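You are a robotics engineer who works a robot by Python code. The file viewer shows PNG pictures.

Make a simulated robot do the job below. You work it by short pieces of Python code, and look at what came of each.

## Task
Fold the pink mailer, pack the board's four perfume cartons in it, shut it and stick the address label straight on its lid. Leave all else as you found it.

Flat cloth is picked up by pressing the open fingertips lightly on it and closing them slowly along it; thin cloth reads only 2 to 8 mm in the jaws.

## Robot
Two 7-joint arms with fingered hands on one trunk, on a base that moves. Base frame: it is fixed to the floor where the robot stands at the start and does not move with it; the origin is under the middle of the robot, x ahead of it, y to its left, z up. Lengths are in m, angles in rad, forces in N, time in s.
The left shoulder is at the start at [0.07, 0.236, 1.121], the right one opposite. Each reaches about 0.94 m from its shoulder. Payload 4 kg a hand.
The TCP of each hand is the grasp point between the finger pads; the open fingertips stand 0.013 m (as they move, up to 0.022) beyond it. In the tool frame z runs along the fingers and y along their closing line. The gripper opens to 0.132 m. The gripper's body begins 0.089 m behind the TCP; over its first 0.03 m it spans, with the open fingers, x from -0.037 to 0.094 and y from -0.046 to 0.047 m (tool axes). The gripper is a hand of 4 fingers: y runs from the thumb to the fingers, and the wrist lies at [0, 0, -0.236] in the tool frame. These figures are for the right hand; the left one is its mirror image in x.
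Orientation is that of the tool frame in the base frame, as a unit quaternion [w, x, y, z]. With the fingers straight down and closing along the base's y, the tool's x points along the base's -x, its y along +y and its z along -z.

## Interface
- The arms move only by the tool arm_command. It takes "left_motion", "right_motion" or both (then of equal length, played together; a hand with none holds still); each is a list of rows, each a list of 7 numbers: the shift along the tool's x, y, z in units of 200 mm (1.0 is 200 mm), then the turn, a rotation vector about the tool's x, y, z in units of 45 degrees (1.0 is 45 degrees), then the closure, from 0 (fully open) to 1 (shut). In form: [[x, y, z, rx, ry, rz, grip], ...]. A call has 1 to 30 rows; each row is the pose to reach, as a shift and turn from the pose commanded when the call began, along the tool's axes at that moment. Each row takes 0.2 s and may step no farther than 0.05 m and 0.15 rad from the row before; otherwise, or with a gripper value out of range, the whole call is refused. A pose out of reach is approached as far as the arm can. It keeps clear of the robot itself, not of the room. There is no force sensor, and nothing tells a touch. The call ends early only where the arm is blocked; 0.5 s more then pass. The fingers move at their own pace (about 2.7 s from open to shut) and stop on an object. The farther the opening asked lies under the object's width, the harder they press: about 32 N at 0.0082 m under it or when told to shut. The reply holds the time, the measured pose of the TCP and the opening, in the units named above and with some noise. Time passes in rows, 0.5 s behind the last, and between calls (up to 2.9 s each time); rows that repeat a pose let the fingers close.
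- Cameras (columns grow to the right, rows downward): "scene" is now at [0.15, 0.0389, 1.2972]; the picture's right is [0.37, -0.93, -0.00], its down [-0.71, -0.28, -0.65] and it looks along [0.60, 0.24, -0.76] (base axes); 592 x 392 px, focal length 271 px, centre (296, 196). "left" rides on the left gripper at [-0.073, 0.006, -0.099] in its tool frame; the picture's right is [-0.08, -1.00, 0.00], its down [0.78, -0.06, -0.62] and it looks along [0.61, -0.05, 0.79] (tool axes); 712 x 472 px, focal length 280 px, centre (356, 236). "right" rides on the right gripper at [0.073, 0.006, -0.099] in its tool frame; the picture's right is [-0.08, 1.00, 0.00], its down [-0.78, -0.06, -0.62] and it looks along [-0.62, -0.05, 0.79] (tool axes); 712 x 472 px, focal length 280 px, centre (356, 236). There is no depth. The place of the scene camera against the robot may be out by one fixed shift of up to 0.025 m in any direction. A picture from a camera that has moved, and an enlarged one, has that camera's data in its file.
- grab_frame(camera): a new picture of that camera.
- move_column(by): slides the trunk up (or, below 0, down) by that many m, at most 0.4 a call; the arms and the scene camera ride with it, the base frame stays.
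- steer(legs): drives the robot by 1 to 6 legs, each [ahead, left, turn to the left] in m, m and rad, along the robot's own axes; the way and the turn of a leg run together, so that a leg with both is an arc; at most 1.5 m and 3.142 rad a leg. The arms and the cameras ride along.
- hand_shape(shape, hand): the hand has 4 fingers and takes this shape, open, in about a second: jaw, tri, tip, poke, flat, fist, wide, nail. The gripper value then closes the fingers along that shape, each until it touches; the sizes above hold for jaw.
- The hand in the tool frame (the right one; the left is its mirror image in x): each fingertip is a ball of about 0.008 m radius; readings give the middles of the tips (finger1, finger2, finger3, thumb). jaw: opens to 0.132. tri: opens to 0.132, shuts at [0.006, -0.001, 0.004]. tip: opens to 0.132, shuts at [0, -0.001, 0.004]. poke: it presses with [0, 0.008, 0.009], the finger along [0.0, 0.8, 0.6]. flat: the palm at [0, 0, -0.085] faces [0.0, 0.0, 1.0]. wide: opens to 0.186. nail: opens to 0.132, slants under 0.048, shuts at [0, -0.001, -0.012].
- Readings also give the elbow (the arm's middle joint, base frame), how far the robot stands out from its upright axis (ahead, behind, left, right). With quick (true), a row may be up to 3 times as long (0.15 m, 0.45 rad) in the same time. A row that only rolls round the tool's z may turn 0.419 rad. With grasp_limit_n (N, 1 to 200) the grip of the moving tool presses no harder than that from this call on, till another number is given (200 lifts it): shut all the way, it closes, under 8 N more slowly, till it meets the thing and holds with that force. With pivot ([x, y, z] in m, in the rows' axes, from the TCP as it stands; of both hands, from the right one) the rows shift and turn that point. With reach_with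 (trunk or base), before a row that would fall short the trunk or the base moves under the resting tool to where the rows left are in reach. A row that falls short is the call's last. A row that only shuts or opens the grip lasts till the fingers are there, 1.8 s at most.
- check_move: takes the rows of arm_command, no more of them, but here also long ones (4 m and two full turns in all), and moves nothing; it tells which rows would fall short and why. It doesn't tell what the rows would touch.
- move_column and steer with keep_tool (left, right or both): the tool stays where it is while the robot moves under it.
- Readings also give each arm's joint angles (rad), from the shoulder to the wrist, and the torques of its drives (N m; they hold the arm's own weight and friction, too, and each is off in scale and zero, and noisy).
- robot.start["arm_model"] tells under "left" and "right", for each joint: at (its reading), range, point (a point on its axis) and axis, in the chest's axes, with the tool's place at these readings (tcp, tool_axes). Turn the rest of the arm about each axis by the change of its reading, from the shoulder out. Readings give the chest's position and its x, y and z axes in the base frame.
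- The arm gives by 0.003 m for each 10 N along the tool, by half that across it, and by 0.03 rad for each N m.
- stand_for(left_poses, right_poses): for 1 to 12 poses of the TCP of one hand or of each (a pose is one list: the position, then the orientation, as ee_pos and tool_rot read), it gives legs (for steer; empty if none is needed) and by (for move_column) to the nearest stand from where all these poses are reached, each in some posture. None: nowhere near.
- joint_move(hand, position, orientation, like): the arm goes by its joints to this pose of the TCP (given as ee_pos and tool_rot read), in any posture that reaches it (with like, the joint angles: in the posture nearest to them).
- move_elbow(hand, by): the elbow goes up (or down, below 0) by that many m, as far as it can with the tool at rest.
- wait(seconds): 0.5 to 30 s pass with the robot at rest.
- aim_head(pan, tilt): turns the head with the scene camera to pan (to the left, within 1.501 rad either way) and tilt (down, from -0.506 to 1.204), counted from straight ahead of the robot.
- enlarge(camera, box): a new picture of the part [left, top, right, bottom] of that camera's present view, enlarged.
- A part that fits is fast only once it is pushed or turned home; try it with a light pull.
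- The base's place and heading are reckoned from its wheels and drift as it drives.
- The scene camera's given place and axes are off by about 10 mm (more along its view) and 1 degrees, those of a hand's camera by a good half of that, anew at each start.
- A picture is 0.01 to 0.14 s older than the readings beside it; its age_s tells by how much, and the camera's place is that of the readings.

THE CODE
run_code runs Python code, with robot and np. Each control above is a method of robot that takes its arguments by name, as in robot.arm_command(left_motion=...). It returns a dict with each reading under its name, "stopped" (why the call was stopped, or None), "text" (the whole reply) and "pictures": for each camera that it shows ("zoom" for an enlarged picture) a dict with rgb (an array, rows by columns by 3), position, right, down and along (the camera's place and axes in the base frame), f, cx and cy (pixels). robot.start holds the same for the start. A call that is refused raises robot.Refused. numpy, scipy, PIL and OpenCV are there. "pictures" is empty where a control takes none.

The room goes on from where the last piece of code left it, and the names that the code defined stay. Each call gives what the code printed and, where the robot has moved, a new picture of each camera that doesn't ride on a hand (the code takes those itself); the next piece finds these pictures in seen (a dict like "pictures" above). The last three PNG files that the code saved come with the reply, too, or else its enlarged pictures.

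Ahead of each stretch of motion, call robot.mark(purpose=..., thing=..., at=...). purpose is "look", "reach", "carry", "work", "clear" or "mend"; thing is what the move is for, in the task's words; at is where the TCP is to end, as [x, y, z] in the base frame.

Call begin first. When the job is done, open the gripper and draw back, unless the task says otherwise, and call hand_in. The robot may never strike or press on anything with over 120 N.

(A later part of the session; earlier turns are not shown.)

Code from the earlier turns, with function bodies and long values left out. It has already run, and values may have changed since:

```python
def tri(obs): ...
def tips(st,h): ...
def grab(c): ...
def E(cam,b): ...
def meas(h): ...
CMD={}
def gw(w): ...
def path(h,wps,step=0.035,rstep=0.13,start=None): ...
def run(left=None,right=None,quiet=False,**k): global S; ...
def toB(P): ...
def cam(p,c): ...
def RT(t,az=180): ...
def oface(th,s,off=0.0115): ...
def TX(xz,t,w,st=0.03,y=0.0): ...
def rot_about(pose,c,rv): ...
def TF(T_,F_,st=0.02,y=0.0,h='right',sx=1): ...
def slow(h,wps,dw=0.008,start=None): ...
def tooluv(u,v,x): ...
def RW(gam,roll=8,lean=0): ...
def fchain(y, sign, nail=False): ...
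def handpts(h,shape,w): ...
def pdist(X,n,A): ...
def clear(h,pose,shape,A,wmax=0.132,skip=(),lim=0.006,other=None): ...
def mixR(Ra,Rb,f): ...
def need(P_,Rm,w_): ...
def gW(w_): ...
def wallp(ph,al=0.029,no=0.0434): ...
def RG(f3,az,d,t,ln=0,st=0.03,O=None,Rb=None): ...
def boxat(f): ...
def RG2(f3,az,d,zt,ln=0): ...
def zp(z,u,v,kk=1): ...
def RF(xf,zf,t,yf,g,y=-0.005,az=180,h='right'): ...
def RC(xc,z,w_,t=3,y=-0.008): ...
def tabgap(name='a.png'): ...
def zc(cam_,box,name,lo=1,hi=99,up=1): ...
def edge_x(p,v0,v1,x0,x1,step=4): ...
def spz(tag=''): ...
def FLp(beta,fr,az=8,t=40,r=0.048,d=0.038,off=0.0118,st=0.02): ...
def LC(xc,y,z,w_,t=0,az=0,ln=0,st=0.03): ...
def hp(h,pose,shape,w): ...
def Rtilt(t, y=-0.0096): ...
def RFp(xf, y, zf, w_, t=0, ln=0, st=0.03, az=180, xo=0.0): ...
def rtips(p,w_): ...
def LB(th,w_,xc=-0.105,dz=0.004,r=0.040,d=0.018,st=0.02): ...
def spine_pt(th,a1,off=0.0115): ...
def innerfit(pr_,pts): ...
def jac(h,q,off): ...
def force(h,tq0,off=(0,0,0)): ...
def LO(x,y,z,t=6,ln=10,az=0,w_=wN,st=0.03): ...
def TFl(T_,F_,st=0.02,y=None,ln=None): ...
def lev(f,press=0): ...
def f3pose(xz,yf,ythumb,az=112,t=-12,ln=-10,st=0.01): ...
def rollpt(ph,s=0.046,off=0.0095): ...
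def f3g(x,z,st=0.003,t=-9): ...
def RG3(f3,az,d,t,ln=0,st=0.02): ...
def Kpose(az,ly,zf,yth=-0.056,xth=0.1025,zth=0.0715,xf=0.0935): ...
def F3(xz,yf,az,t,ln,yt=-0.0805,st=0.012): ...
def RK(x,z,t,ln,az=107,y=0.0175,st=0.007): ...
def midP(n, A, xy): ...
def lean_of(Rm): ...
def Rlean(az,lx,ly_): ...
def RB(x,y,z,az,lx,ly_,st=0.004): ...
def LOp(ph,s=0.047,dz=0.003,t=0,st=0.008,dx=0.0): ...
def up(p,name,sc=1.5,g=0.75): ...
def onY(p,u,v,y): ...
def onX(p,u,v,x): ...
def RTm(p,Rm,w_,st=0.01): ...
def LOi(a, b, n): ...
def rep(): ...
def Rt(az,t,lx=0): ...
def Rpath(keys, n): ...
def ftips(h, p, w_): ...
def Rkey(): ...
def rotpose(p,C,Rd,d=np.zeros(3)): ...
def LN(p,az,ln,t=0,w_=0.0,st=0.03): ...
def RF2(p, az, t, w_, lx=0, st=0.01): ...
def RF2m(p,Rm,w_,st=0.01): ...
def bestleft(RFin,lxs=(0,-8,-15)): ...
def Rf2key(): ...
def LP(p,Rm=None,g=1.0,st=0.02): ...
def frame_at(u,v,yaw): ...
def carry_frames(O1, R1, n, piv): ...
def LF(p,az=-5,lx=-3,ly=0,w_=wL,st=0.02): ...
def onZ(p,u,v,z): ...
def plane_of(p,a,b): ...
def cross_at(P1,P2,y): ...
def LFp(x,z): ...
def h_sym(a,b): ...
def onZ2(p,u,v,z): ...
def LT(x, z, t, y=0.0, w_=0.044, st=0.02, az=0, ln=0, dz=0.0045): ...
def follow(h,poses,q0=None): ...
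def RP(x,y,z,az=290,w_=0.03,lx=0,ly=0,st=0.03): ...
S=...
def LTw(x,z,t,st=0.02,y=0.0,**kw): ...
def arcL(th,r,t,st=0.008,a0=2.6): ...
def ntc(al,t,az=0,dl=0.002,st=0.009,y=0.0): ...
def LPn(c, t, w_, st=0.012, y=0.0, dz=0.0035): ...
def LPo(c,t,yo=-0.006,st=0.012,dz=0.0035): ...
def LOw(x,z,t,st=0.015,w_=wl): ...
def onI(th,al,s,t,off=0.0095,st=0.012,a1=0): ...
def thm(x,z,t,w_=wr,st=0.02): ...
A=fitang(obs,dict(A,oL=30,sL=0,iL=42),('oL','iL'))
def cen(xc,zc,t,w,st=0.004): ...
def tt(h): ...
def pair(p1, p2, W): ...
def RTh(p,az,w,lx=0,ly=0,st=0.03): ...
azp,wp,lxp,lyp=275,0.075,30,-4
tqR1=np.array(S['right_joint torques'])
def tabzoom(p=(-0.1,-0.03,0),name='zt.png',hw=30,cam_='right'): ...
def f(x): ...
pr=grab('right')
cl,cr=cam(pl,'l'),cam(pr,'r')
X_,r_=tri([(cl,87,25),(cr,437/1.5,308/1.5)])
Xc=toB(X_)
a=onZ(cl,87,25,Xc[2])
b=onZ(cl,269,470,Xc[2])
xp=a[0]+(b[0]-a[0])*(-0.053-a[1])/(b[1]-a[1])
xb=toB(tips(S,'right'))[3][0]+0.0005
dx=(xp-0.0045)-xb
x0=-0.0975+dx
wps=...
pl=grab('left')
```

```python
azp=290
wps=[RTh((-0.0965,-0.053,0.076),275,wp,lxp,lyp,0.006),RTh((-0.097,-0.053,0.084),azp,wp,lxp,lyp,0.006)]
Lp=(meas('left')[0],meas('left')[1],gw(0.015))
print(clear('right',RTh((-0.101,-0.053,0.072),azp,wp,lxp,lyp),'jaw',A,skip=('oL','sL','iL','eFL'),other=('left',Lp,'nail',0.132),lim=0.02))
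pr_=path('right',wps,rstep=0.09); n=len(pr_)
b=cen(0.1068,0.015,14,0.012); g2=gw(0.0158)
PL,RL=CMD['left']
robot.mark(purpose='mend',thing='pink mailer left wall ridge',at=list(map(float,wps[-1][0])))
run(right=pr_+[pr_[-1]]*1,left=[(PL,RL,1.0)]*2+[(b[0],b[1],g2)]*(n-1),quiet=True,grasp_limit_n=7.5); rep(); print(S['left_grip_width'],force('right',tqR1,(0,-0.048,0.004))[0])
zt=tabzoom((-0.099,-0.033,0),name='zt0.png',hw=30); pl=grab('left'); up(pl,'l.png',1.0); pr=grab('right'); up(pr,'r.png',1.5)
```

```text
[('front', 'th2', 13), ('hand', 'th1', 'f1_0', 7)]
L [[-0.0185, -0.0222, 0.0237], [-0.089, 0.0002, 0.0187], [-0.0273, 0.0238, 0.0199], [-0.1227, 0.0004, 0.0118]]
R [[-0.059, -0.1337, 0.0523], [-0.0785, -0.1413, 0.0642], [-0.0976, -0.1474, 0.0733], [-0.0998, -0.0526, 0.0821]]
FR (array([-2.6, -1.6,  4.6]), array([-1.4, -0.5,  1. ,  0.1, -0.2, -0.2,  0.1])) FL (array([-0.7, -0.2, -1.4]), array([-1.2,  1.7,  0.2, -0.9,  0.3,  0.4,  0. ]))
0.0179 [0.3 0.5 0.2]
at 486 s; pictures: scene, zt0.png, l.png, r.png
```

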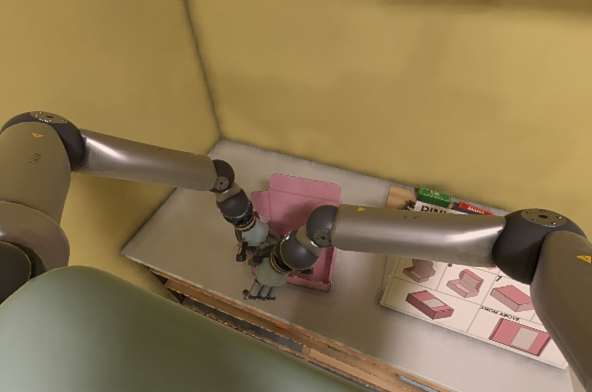

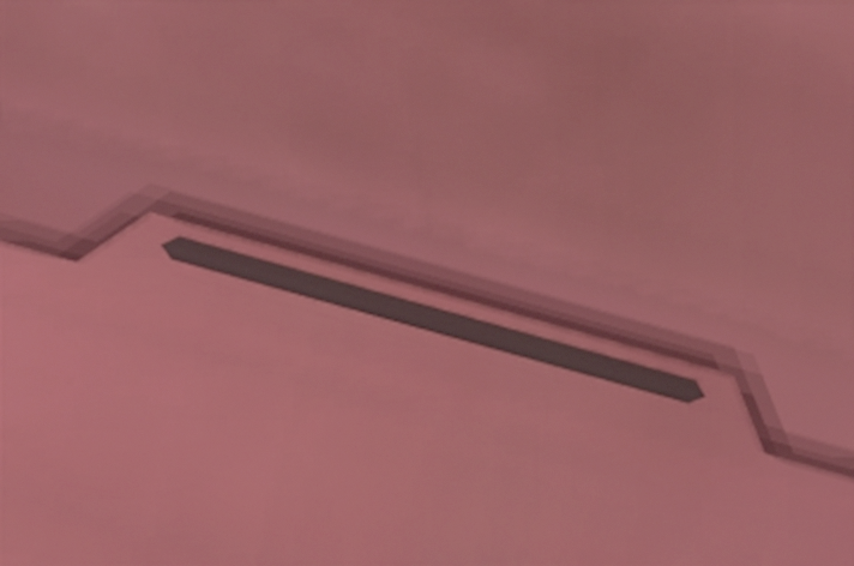

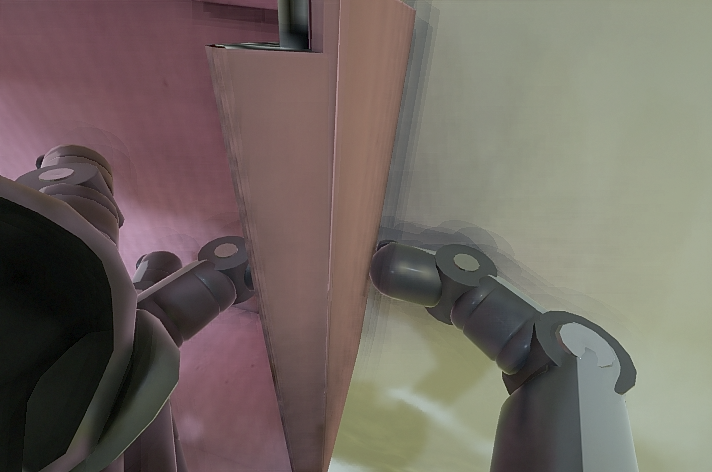

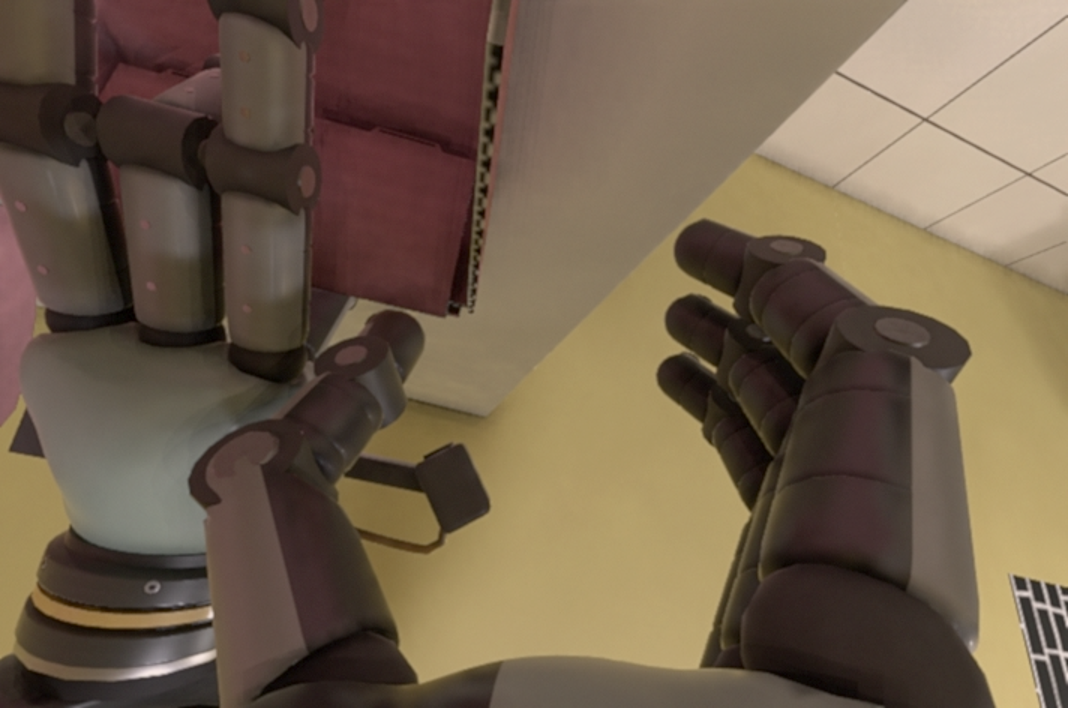

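```python
def ridge(pl,pr,l1,r1,l2,Y=-0.053):
    cl,cr=cam(pl,'l'),cam(pr,'r')
    X_,r_=tri([(cl,*l1),(cr,r1[0]/1.5,r1[1]/1.5)]); Xc=toB(X_)
    a=onZ(cl,*l1,Xc[2]); b=onZ(cl,*l2,Xc[2]); xp=a[0]+(b[0]-a[0])*(Y-a[1])/(b[1]-a[1])
    print('corner',Xc.round(4),r_,'yaw',round(np.degrees(np.arctan2(a[0]-b[0],b[1]-a[1])),1),'xp',round(xp,4),'ball',(toB(tips(S,'right'))[3]+[0.0005,0.0006,0.0006]).round(4)); return xp
xp=ridge(pl,pr,(206,46),(447,313),(284,470))
xb=toB(tips(S,'right'))[3][0]+0.0005; x0=-0.097+(xp-0.003-xb); print(x0)
print(clear('right',RTh((x0,-0.053,0.072),azp,wp,lxp,lyp),'jaw',A,skip=('oL','sL','iL','eFL'),other=('left',(meas('left')[0],meas('left')[1],gw(0.016)),'nail',0.132),lim=0.02))
```

```text
corner [-0.1045 -0.0661  0.067 ] [0.0005, 0.0005] yaw -2.0 xp -0.1041 ball [-0.0993 -0.052   0.0827]
-0.1047936323480059
[('front', 'th2', 13), ('hand', 'th1', 'f1_0', 7)]
at 486 s; pictures: none, as the robot has not moved
```

```python
wps=[RTh((x0,-0.052,0.083),azp,wp,lxp,lyp,0.005),RTh((x0,-0.052,0.077),azp,wp,lxp,lyp,0.003),RTh((x0+0.0015,-0.052,0.067),azp,wp,lxp,lyp,0.003)]
robot.mark(purpose='work',thing='pink mailer left tabs',at=list(map(float,wps[-1][0])))
run(right=path('right',wps),quiet=True); rep(); print(S['left_grip_width'],force('right',tqR1,(0,-0.048,0.004))[0])
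zt=tabzoom((-0.099,-0.033,0),name='zt0.png',hw=30); pl=grab('left'); up(pl,'l.png',1.0); pr=grab('right'); up(pr,'r.png',1.5)
```

```text
L [[-0.0096, -0.0229, 0.0339], [-0.0901, 0.0005, 0.0177], [-0.0096, 0.0226, 0.0363], [-0.1214, 0.0003, 0.0116]]
R [[-0.0684, -0.1316, 0.0398], [-0.0877, -0.1396, 0.0519], [-0.1066, -0.146, 0.061], [-0.1087, -0.0509, 0.0724]]
FR (array([-0.4, -0.1, -7.7]), array([-1.8, -0.1,  0.6,  0.6,  0. , -0.4,  0.1])) FL (array([-0.1, -0.4, -1.9]), array([-0.9,  1.2,  0.2, -1.1,  0.2,  0.5,  0.1]))
0.0156 [  2.5   1.9 -12.1]
at 488 s; pictures: scene, zt0.png, l.png, r.png
```

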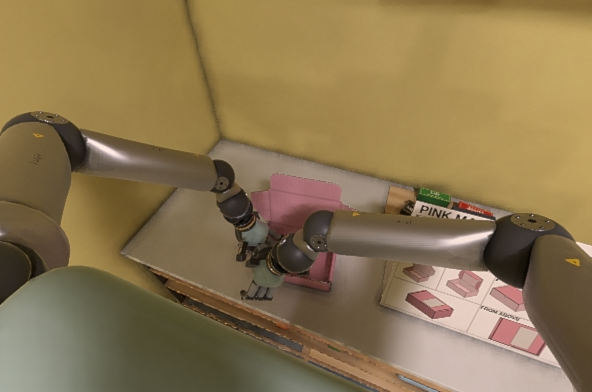

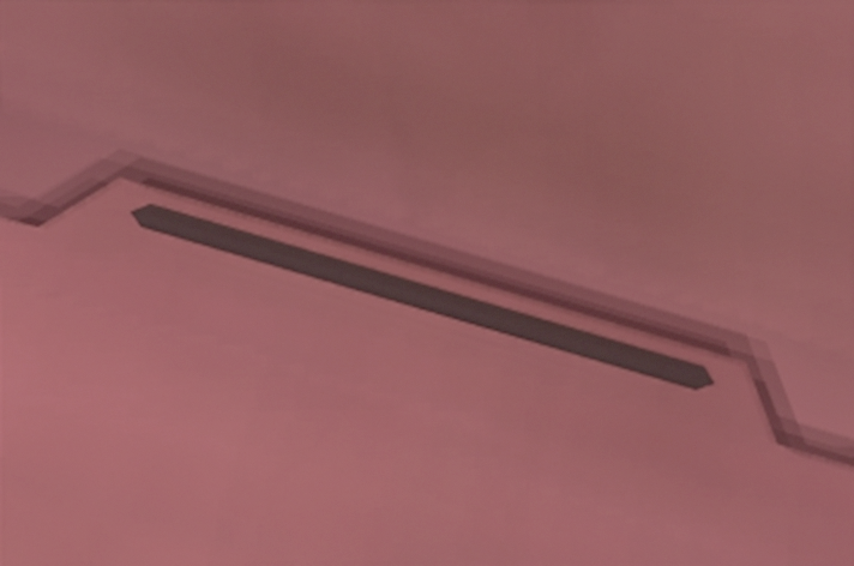

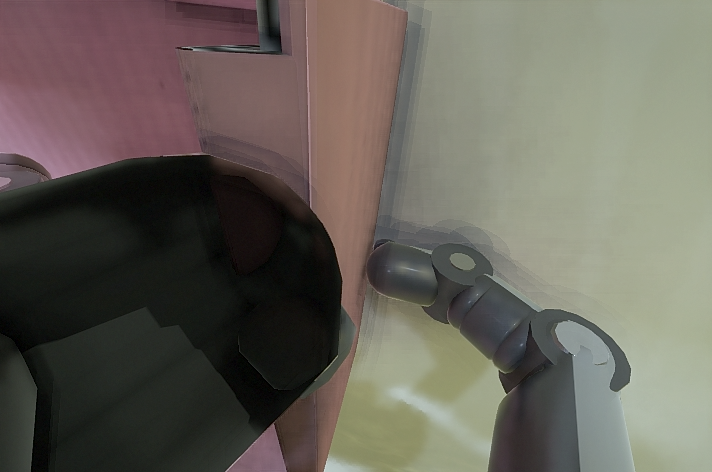

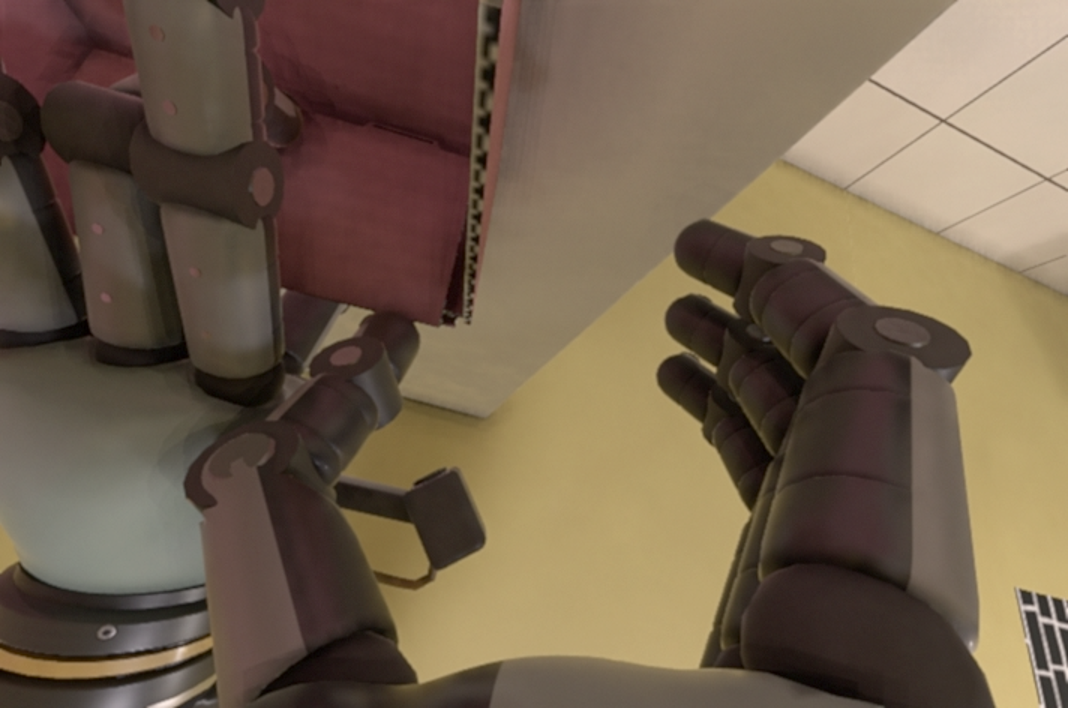

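```python
zc=E('right',[270,195,330,235]); up(zc,'zc.png',1.2,0.55)
zl=E('left',[160,10,310,110]); up(zl,'zl.png',1.2,0.6)
xp=ridge(pl,pr,(176,48),(440,325),(282,470))
```

```text
corner [-0.1018 -0.0657  0.0667] [0.0009, 0.0009] yaw -1.2 xp -0.1017 ball [-0.1082 -0.0503  0.073 ]
at 488 s; pictures: zc.png, zl.png
```

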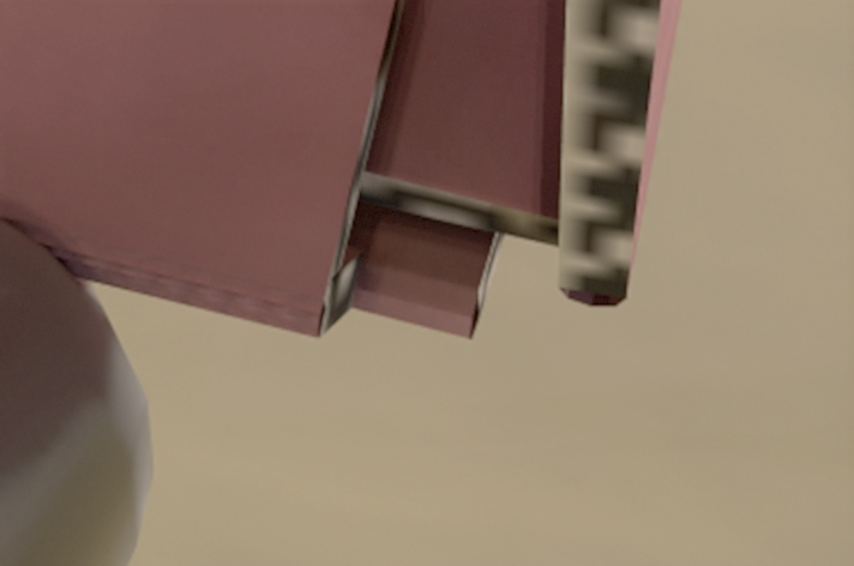

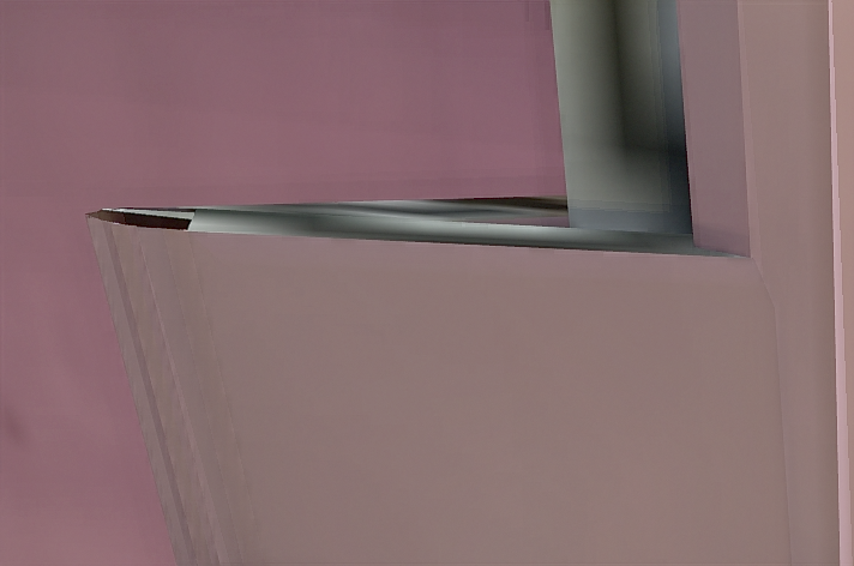

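```python
wps=[RTh((x0+0.0085,-0.052,0.054),azp,wp,lxp,lyp,0.003)]
run(right=path('right',wps),quiet=True); rep(); print(S['left_grip_width'],force('right',tqR1,(0,-0.048,0.004))[0])
zt=tabzoom((-0.099,-0.033,0),name='zt0.png',hw=30); pl=grab('left'); up(pl,'l.png',1.0); zc=E('right',[265,195,325,235]); up(zc,'zc.png',1.2,0.55); pr=grab('right')
```

```text
L [[-0.0108, -0.022, 0.0336], [-0.0899, 0.0005, 0.0178], [-0.0093, 0.023, 0.0344], [-0.1211, 0.0003, 0.0117]]
R [[-0.0657, -0.133, 0.0354], [-0.0847, -0.1416, 0.0476], [-0.1033, -0.1485, 0.057], [-0.1065, -0.0514, 0.0731]]
FR (array([  3.2,   2.8, -27.1]), array([-1.9, -0.7,  0.7,  0.6, -0. , -0.5,  0.2])) FL (array([-0.9, -0.1,  0.2]), array([-0.7,  1. ,  0.1, -0.8,  0.2,  0.4,  0.1]))
0.0156 [  6.2   4.7 -31.4]
at 490 s; pictures: scene, zt0.png, l.png, zc.png
```

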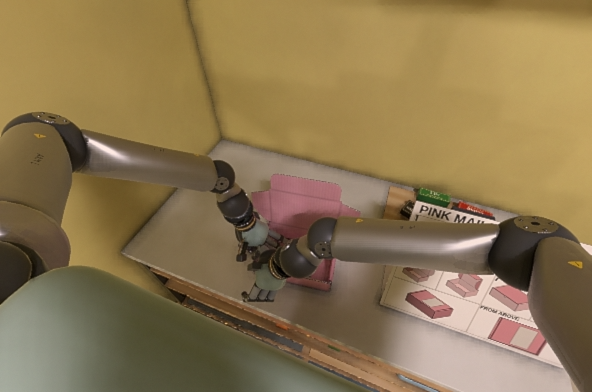

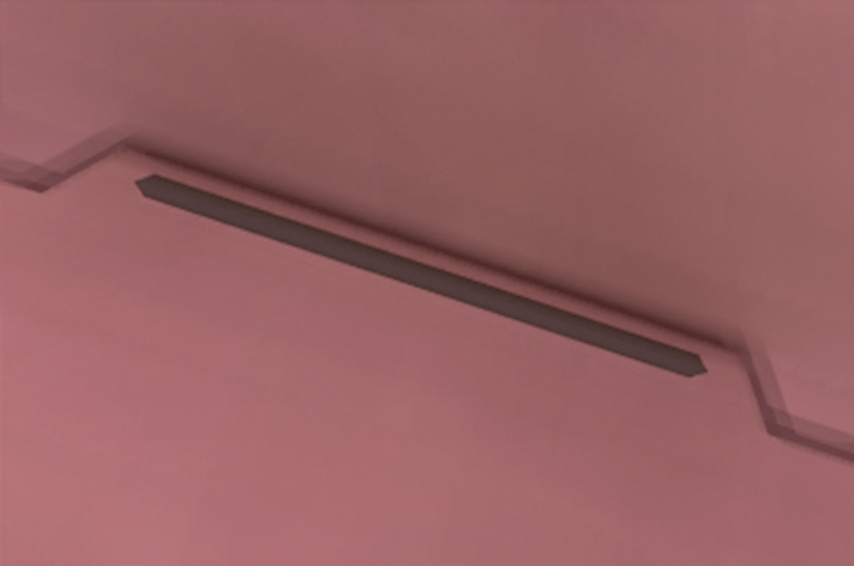

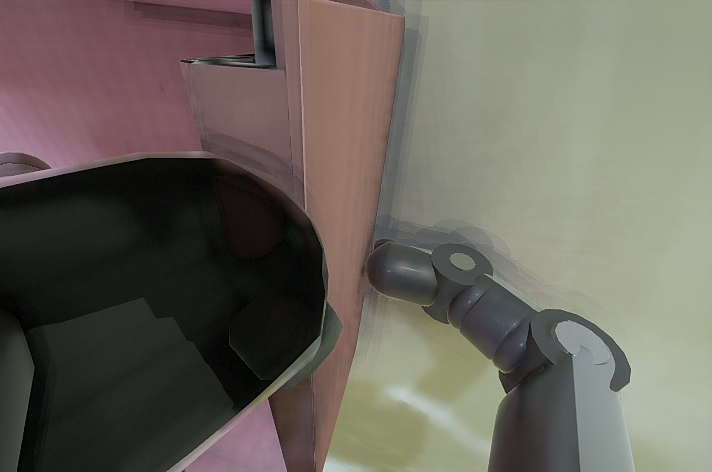

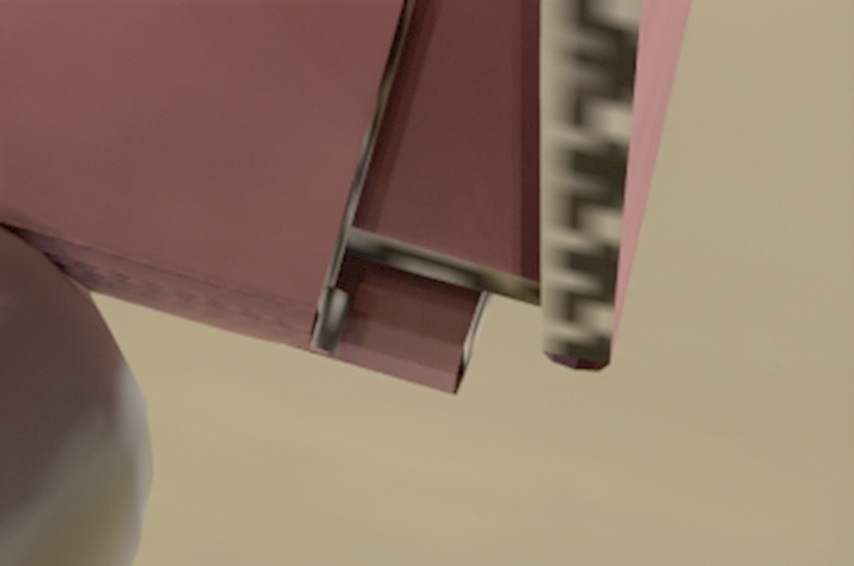

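```python
PL,RL=CMD['left']
run(left=[(PL,RL,1.0)]*5,quiet=True,grasp_limit_n=7.8); rep(); print(S['left_grip_width'],force('right',tqR1,(0,-0.048,0.004))[0])
zt=tabzoom((-0.099,-0.033,0),name='zt0.png',hw=30); pl=grab('left'); up(pl,'l.png',1.0); zc=E('right',[265,195,325,235]); up(zc,'zc.png',1.2,0.55); pr=grab('right')
```

```text
L [[-0.0216, -0.0235, 0.0204], [-0.0918, -0.0005, 0.0171], [-0.0252, 0.023, 0.0185], [-0.1198, -0.0001, 0.0114]]
R [[-0.0673, -0.1295, 0.0363], [-0.0863, -0.1381, 0.0484], [-0.1049, -0.145, 0.0578], [-0.1078, -0.0506, 0.0727]]
FR (array([  4.6,  -1.4, -29.1]), array([-1.2, -0.8,  0.5,  0.4, -0.1, -0.4,  0.1])) FL (array([-1.7,  0.9,  0.8]), array([-1. ,  1.6,  0.1, -0.6,  0.3,  0.3,  0. ]))
0.0121 [  7.5   0.6 -33.4]
at 492 s; pictures: scene, zt0.png, l.png, zc.png
```

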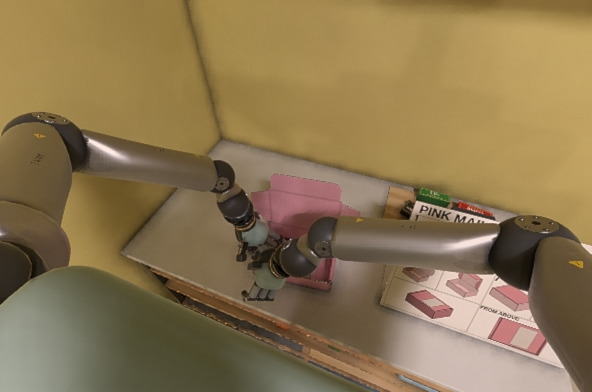

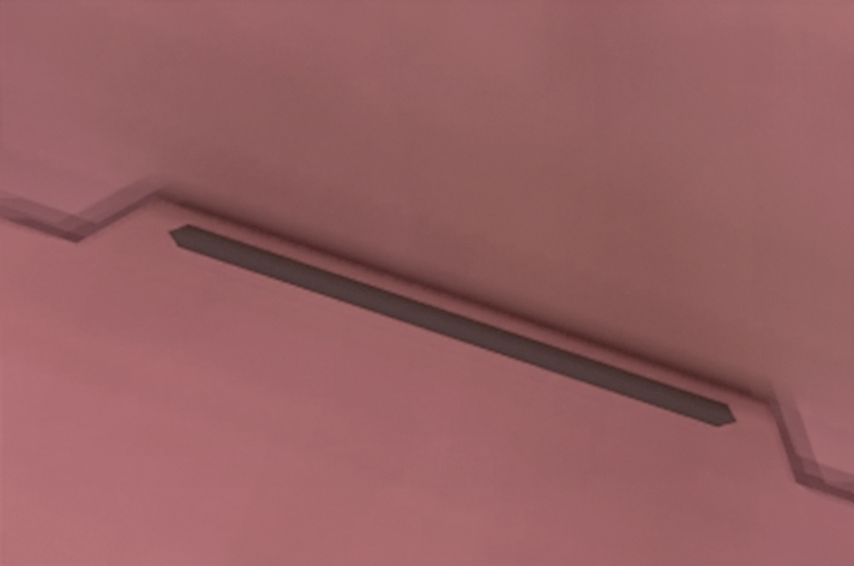

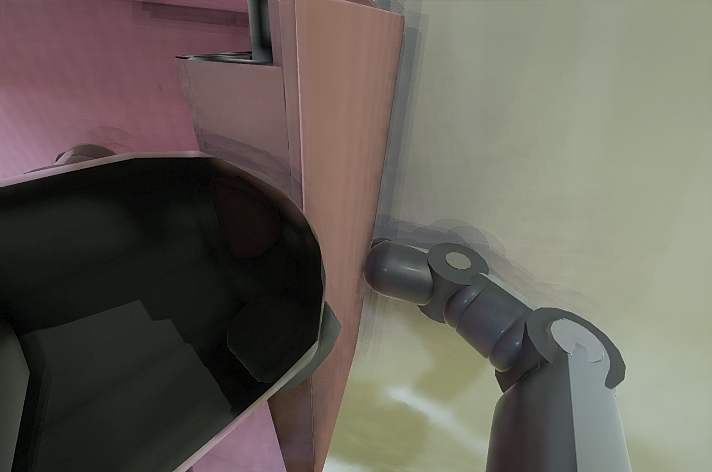

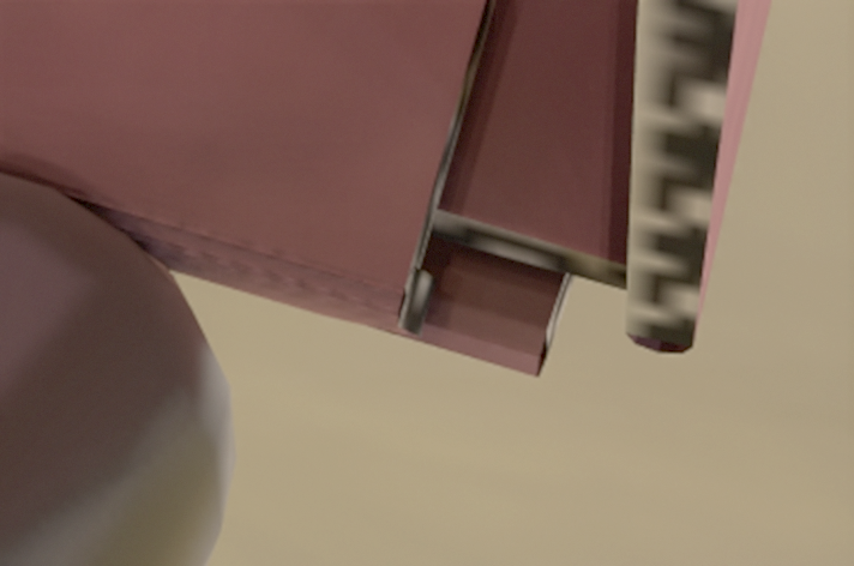

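```python
run(left=[(PL,RL,1.0)]*4,quiet=True,grasp_limit_n=15); rep(); print(S['left_grip_width'],force('right',tqR1,(0,-0.048,0.004))[0])
zt=tabzoom((-0.099,-0.033,0),name='zt0.png',hw=30); pl=grab('left'); up(pl,'l.png',1.0); zc=E('right',[265,195,325,235]); up(zc,'zc.png',1.2,0.55); pr=grab('right')
```

```text
L [[-0.029, -0.023, 0.0161], [-0.0965, -0.0006, 0.0156], [-0.0293, 0.0221, 0.0169], [-0.1204, -0.0005, 0.0113]]
R [[-0.0672, -0.1291, 0.0364], [-0.0861, -0.1377, 0.0485], [-0.1048, -0.1445, 0.0579], [-0.1072, -0.0514, 0.0735]]
FR (array([  6.2,  -3.5, -27.1]), array([-1.7, -0.6,  0.6,  0.5, -0. , -0.4,  0.2])) FL (array([2.1, 0.7, 1.2]), array([-0.7,  1.2,  0. , -0.7,  0.2,  0.4,  0.1]))
0.0061 [  9.1  -1.5 -31.4]
at 493 s; pictures: scene, zt0.png, l.png, zc.png
```

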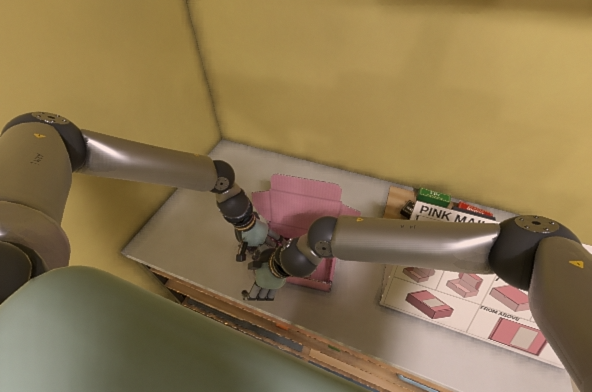

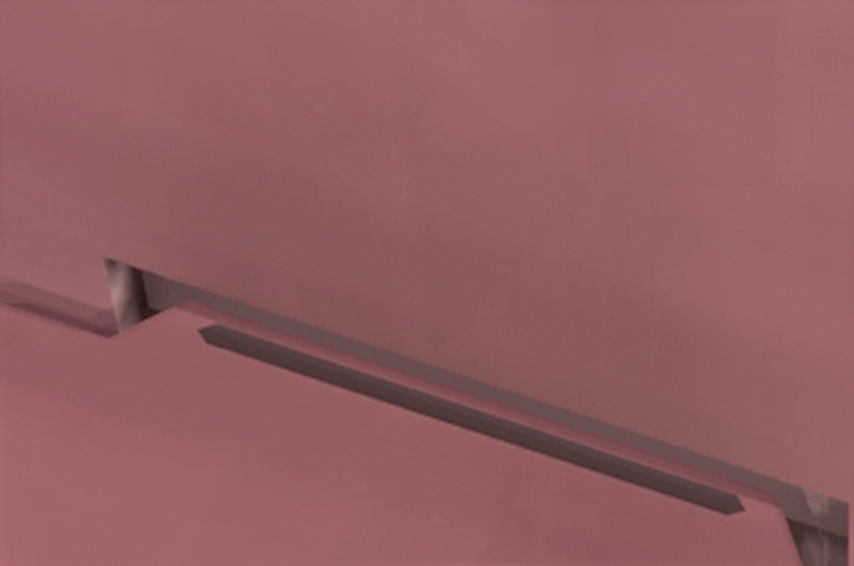

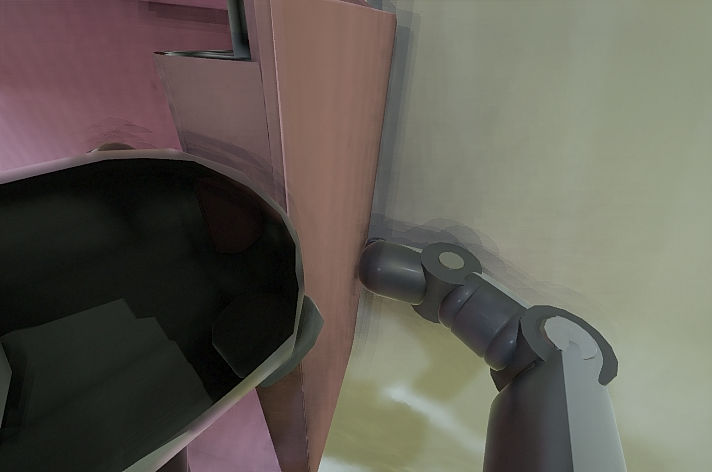

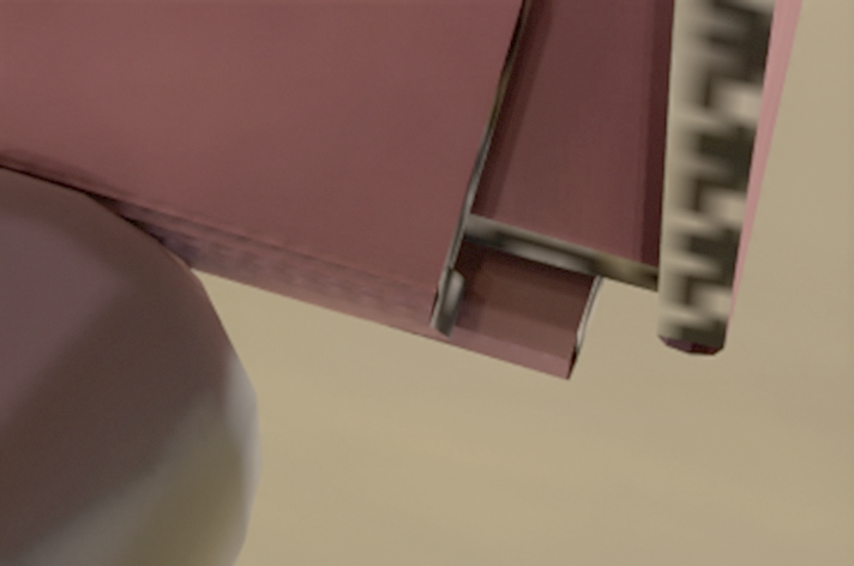

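```python
run(left=[(PL,RL,gw(0.0135))]*4,quiet=True,grasp_limit_n=15); rep(); print(S['left_grip_width'],force('right',tqR1,(0,-0.048,0.004))[0])
zt=tabzoom((-0.101,-0.033,0),name='zt0.png',hw=33); zc=E('right',[265,195,325,235]); up(zc,'zc.png',1.2,0.55); pr=grab('right')
```

```text
L [[-0.0078, -0.0234, 0.0381], [-0.092, -0.0007, 0.0161], [-0.0095, 0.0221, 0.0346], [-0.1225, 0.0004, 0.0102]]
R [[-0.0656, -0.1302, 0.0356], [-0.0846, -0.1388, 0.0478], [-0.1033, -0.1456, 0.0571], [-0.1059, -0.0522, 0.072]]
FR (array([  3.7,  -2.3, -28.5]), array([-1.6, -0.8,  1. ,  0.3, -0.2, -0.4,  0.1])) FL (array([ 0.5, -0.2, -1.5]), array([-1. ,  1.2,  0.4, -0.8,  0.2,  0.4,  0.1]))
0.0127 [  6.6  -0.3 -32.9]
at 495 s; pictures: scene, zt0.png, zc.png
```

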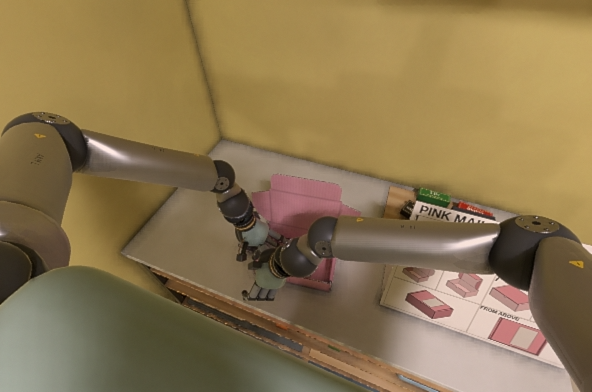

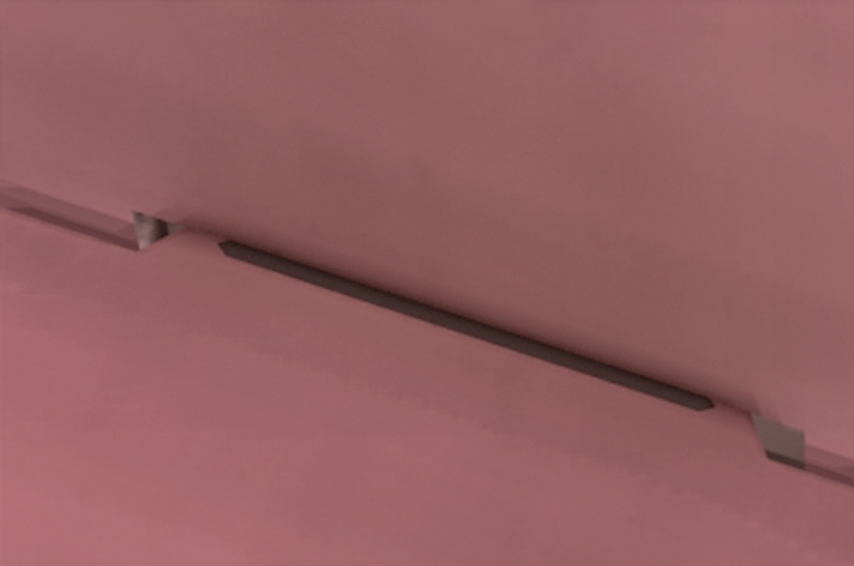

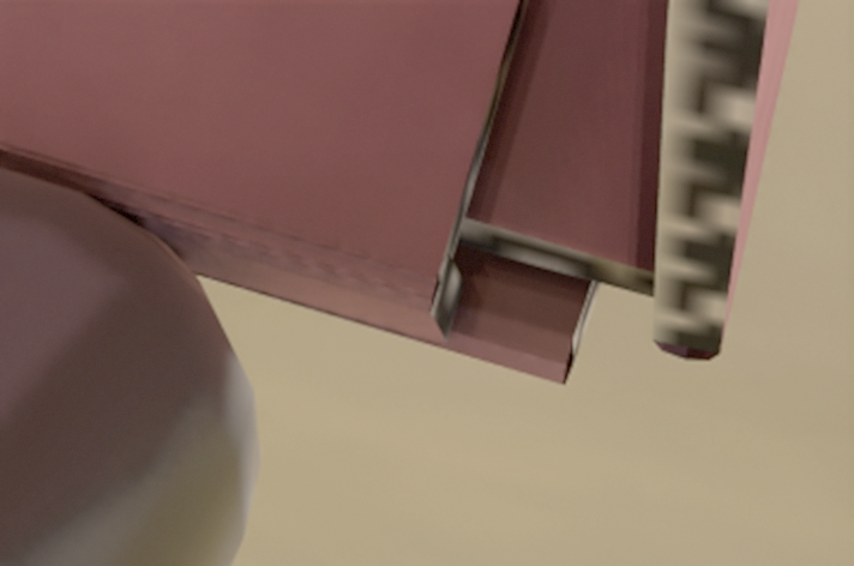

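```python
wps=[RTh((x0+0.0135,-0.0515,0.045),azp,wp,lxp,lyp,0.003)]
run(right=path('right',wps),quiet=True); rep(); print(S['left_grip_width'],force('right',tqR1,(0,-0.048,0.004))[0])
zt=tabzoom((-0.101,-0.033,0),name='zt0.png',hw=33); zc=E('right',[265,195,325,235]); up(zc,'zc.png',1.2,0.55); pr=grab('right'); pl=grab('left'); up(pl,'l.png',1.0)
```

```text
L [[-0.0084, -0.0232, 0.0374], [-0.0927, -0.0004, 0.0156], [-0.0077, 0.0228, 0.0384], [-0.1231, 0.0007, 0.0097]]
R [[-0.0659, -0.1301, 0.0342], [-0.0847, -0.139, 0.0465], [-0.1031, -0.1462, 0.056], [-0.1066, -0.0526, 0.0727]]
FR (array([  8.2,   0.6, -40. ]), array([-2.1, -0.2,  0.6,  0.7,  0. , -0.4,  0.1])) FL (array([ 0.6, -0.2, -1.6]), array([-1. ,  1.1,  0.4, -1.1,  0.2,  0.5,  0.1]))
0.0127 [ 11.2   2.5 -44.3]
at 497 s; pictures: scene, zt0.png, zc.png, l.png
```

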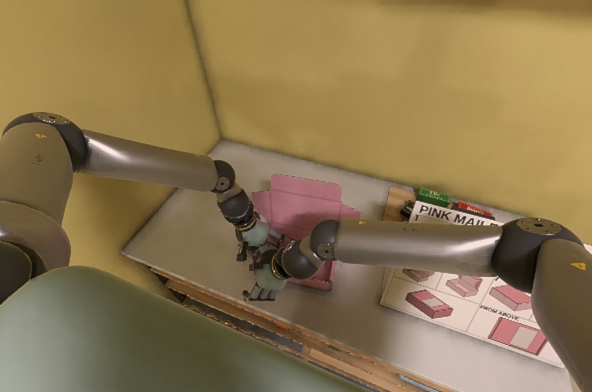

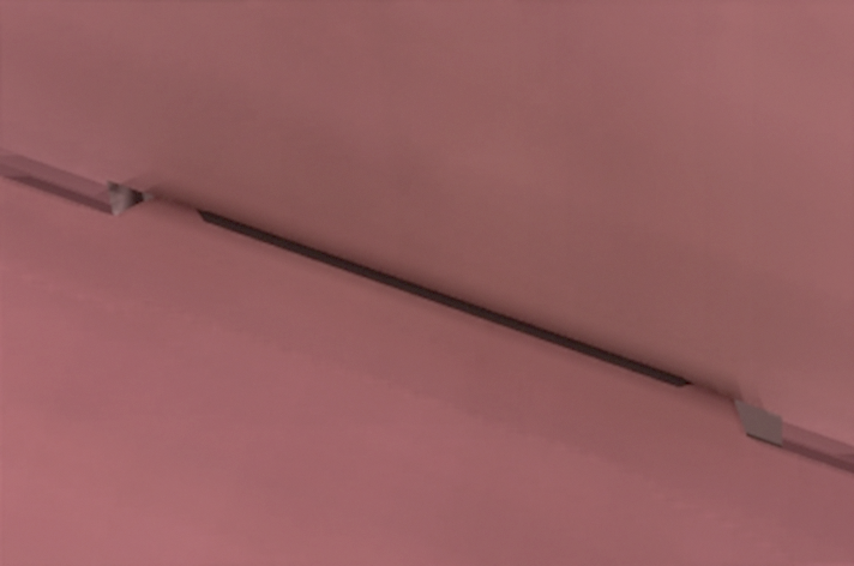

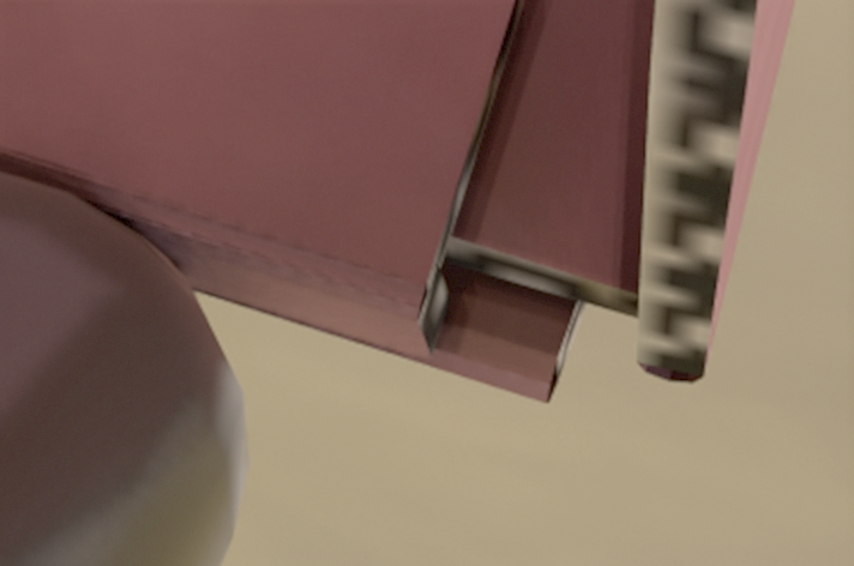

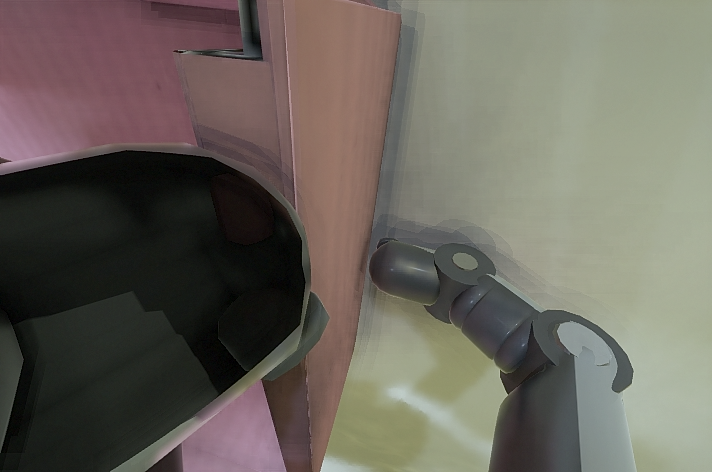

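```python
wps=[RTh((x0+0.0025,-0.052,0.068),azp,wp,lxp,lyp,0.008),RTh((x0+0.0005,-0.052,0.079),azp,wp,lxp,lyp,0.006),RTh((x0+0.004,-0.052,0.080),azp,wp,lxp,lyp,0.006)]
run(right=path('right',wps),quiet=True); rep(); print(S['left_grip_width'],force('right',tqR1,(0,-0.048,0.004))[0])
zt=tabzoom((-0.101,-0.033,0),name='zt0.png',hw=33); pr=grab('right'); up(pr,'r.png',1.5); pl=grab('left'); up(pl,'l.png',1.0)
```

```text
L [[-0.0077, -0.0218, 0.0378], [-0.0911, 0.0017, 0.0163], [-0.007, 0.0242, 0.0387], [-0.1223, 0.0021, 0.0099]]
R [[-0.0622, -0.1331, 0.0474], [-0.0817, -0.1407, 0.0594], [-0.1007, -0.1468, 0.0684], [-0.1011, -0.0558, 0.0769]]
FR (array([-4.9, -1.1,  2.1]), array([-0.9, -0.8,  0.8, -0. , -0.2, -0.2,  0.1])) FL (array([ 0.7, -0.1, -2. ]), array([-1. ,  1.3,  0.2, -1. ,  0.3,  0.5,  0. ]))
0.0142 [-2.   1.  -2.3]
at 498 s; pictures: scene, zt0.png, r.png, l.png
```

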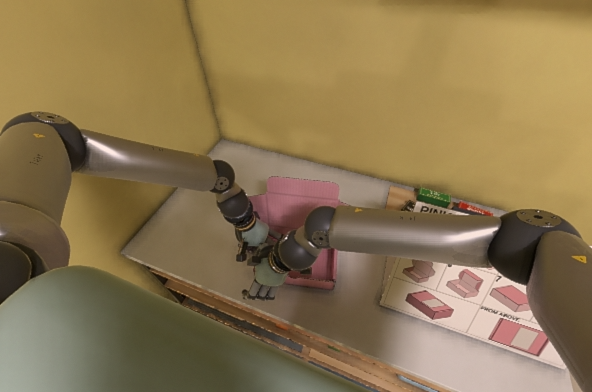

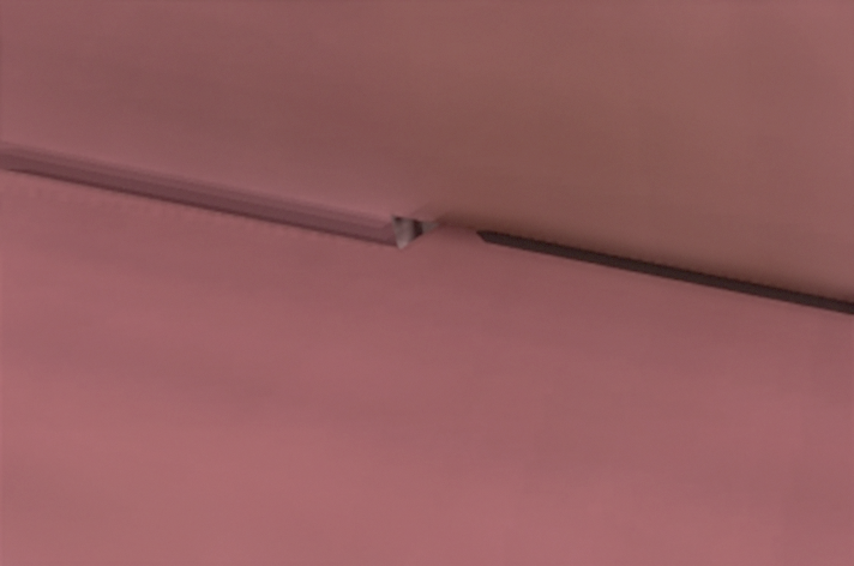

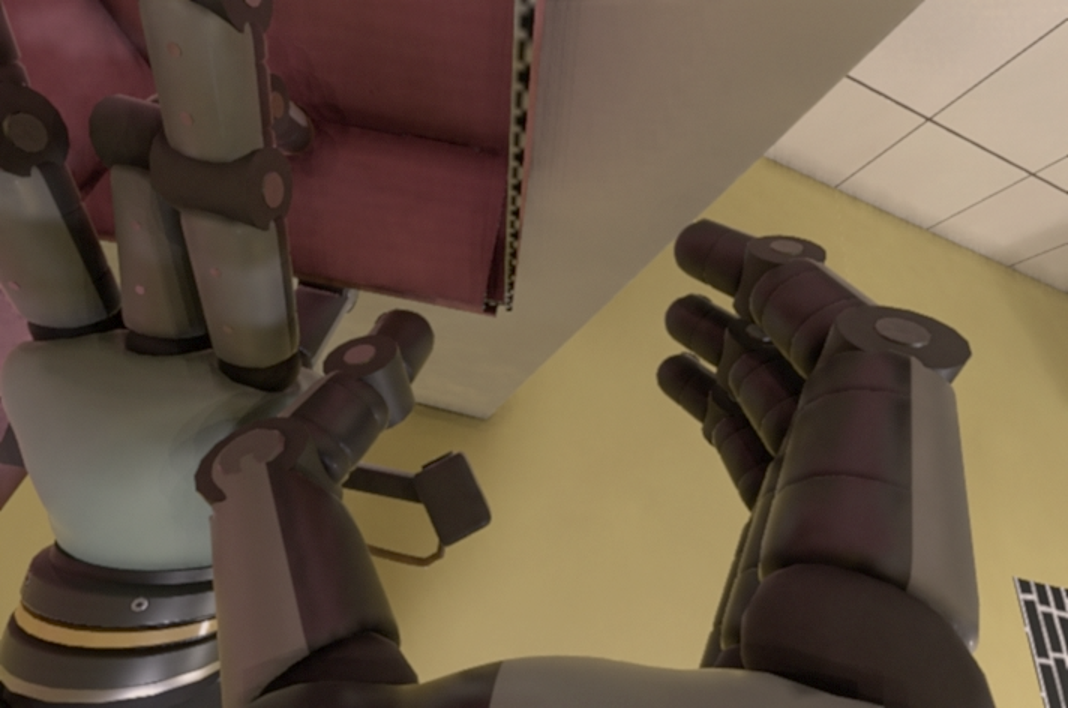

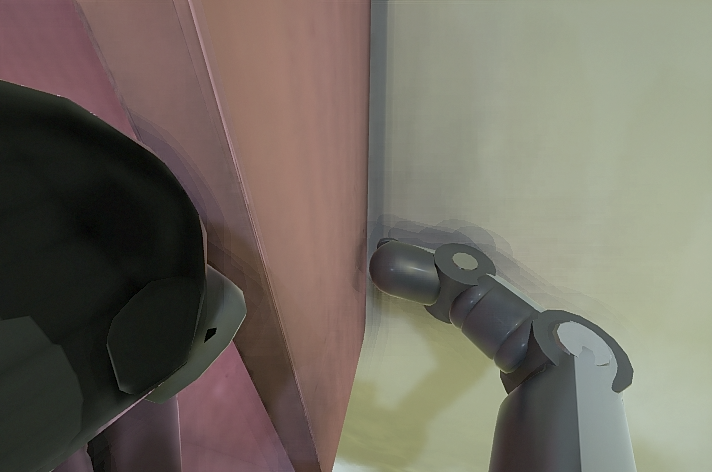

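```python
cl,cr=cam(pl,'l'),cam(pr,'r')
for z in (0.063,0.064,0.065,0.066):
    a=onZ(cl,75,0,z); b=onZ(cl,296,470,z); c=onZ(cr,486/1.5,310/1.5,z)
    f_=lambda Y:a[0]+(b[0]-a[0])*(Y-a[1])/(b[1]-a[1])
    print(z,'left line at corner Y',round(f_(c[1]),4),'right',c,'at -0.055',round(f_(-0.055),4),'yaw',round(np.degrees(np.arctan2(a[0]-b[0],b[1]-a[1])),1))
print(toB(tips(S,'right'))[3],S['right_grip_width'],tt('right')[3])
```

```text
0.063 left line at corner Y -0.0942 right [-0.0984 -0.0769  0.063 ] at -0.055 -0.0962 yaw 5.2
0.064 left line at corner Y -0.0954 right [-0.0965 -0.077   0.064 ] at -0.055 -0.0974 yaw 5.1
0.065 left line at corner Y -0.0967 right [-0.0946 -0.0771  0.065 ] at -0.055 -0.0987 yaw 5.1
0.066 left line at corner Y -0.0979 right [-0.0926 -0.0772  0.066 ] at -0.055 -0.0999 yaw 5.1
[-0.1011 -0.0558  0.0769] 0.0718 [ 0.0004 -0.0437  0.0039]
at 498 s; pictures: none, as the robot has not moved
```

```python
wps=[RTh((-0.0995,-0.052,0.0745),azp,wp,lxp,lyp,0.003),RTh((-0.0965,-0.052,0.066),azp,wp,lxp,lyp,0.003),RTh((-0.093,-0.052,0.056),azp,wp,lxp,lyp,0.004)]
robot.mark(purpose='work',thing='pink mailer left tabs',at=list(map(float,wps[-1][0])))
run(right=path('right',wps),quiet=True); rep(); print(S['left_grip_width'],force('right',tqR1,(0,-0.048,0.004))[0])
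zt=tabzoom((-0.099,-0.043,0),name='zt0.png',hw=36); pr=grab('right'); up(pr,'r.png',1.5); pl=grab('left'); up(pl,'l.png',1.0)
```

```text
L [[-0.0086, -0.0237, 0.0375], [-0.092, -0.0002, 0.0162], [-0.0079, 0.0223, 0.0385], [-0.1233, 0.0002, 0.0098]]
R [[-0.0587, -0.1335, 0.0357], [-0.0777, -0.142, 0.0478], [-0.0965, -0.1487, 0.0571], [-0.0988, -0.0524, 0.0718]]
FR (array([ -1.1,   4. , -23.4]), array([-1.6, -0.3,  0.2,  0.8,  0.1, -0.5,  0.1])) FL (array([-0.2, -0.3, -0.9]), array([-1. ,  1.1,  0.3, -1.1,  0.2,  0.5,  0.1]))
0.0143 [  1.8   6.  -27.8]
at 501 s; pictures: scene, zt0.png, r.png, l.png
```

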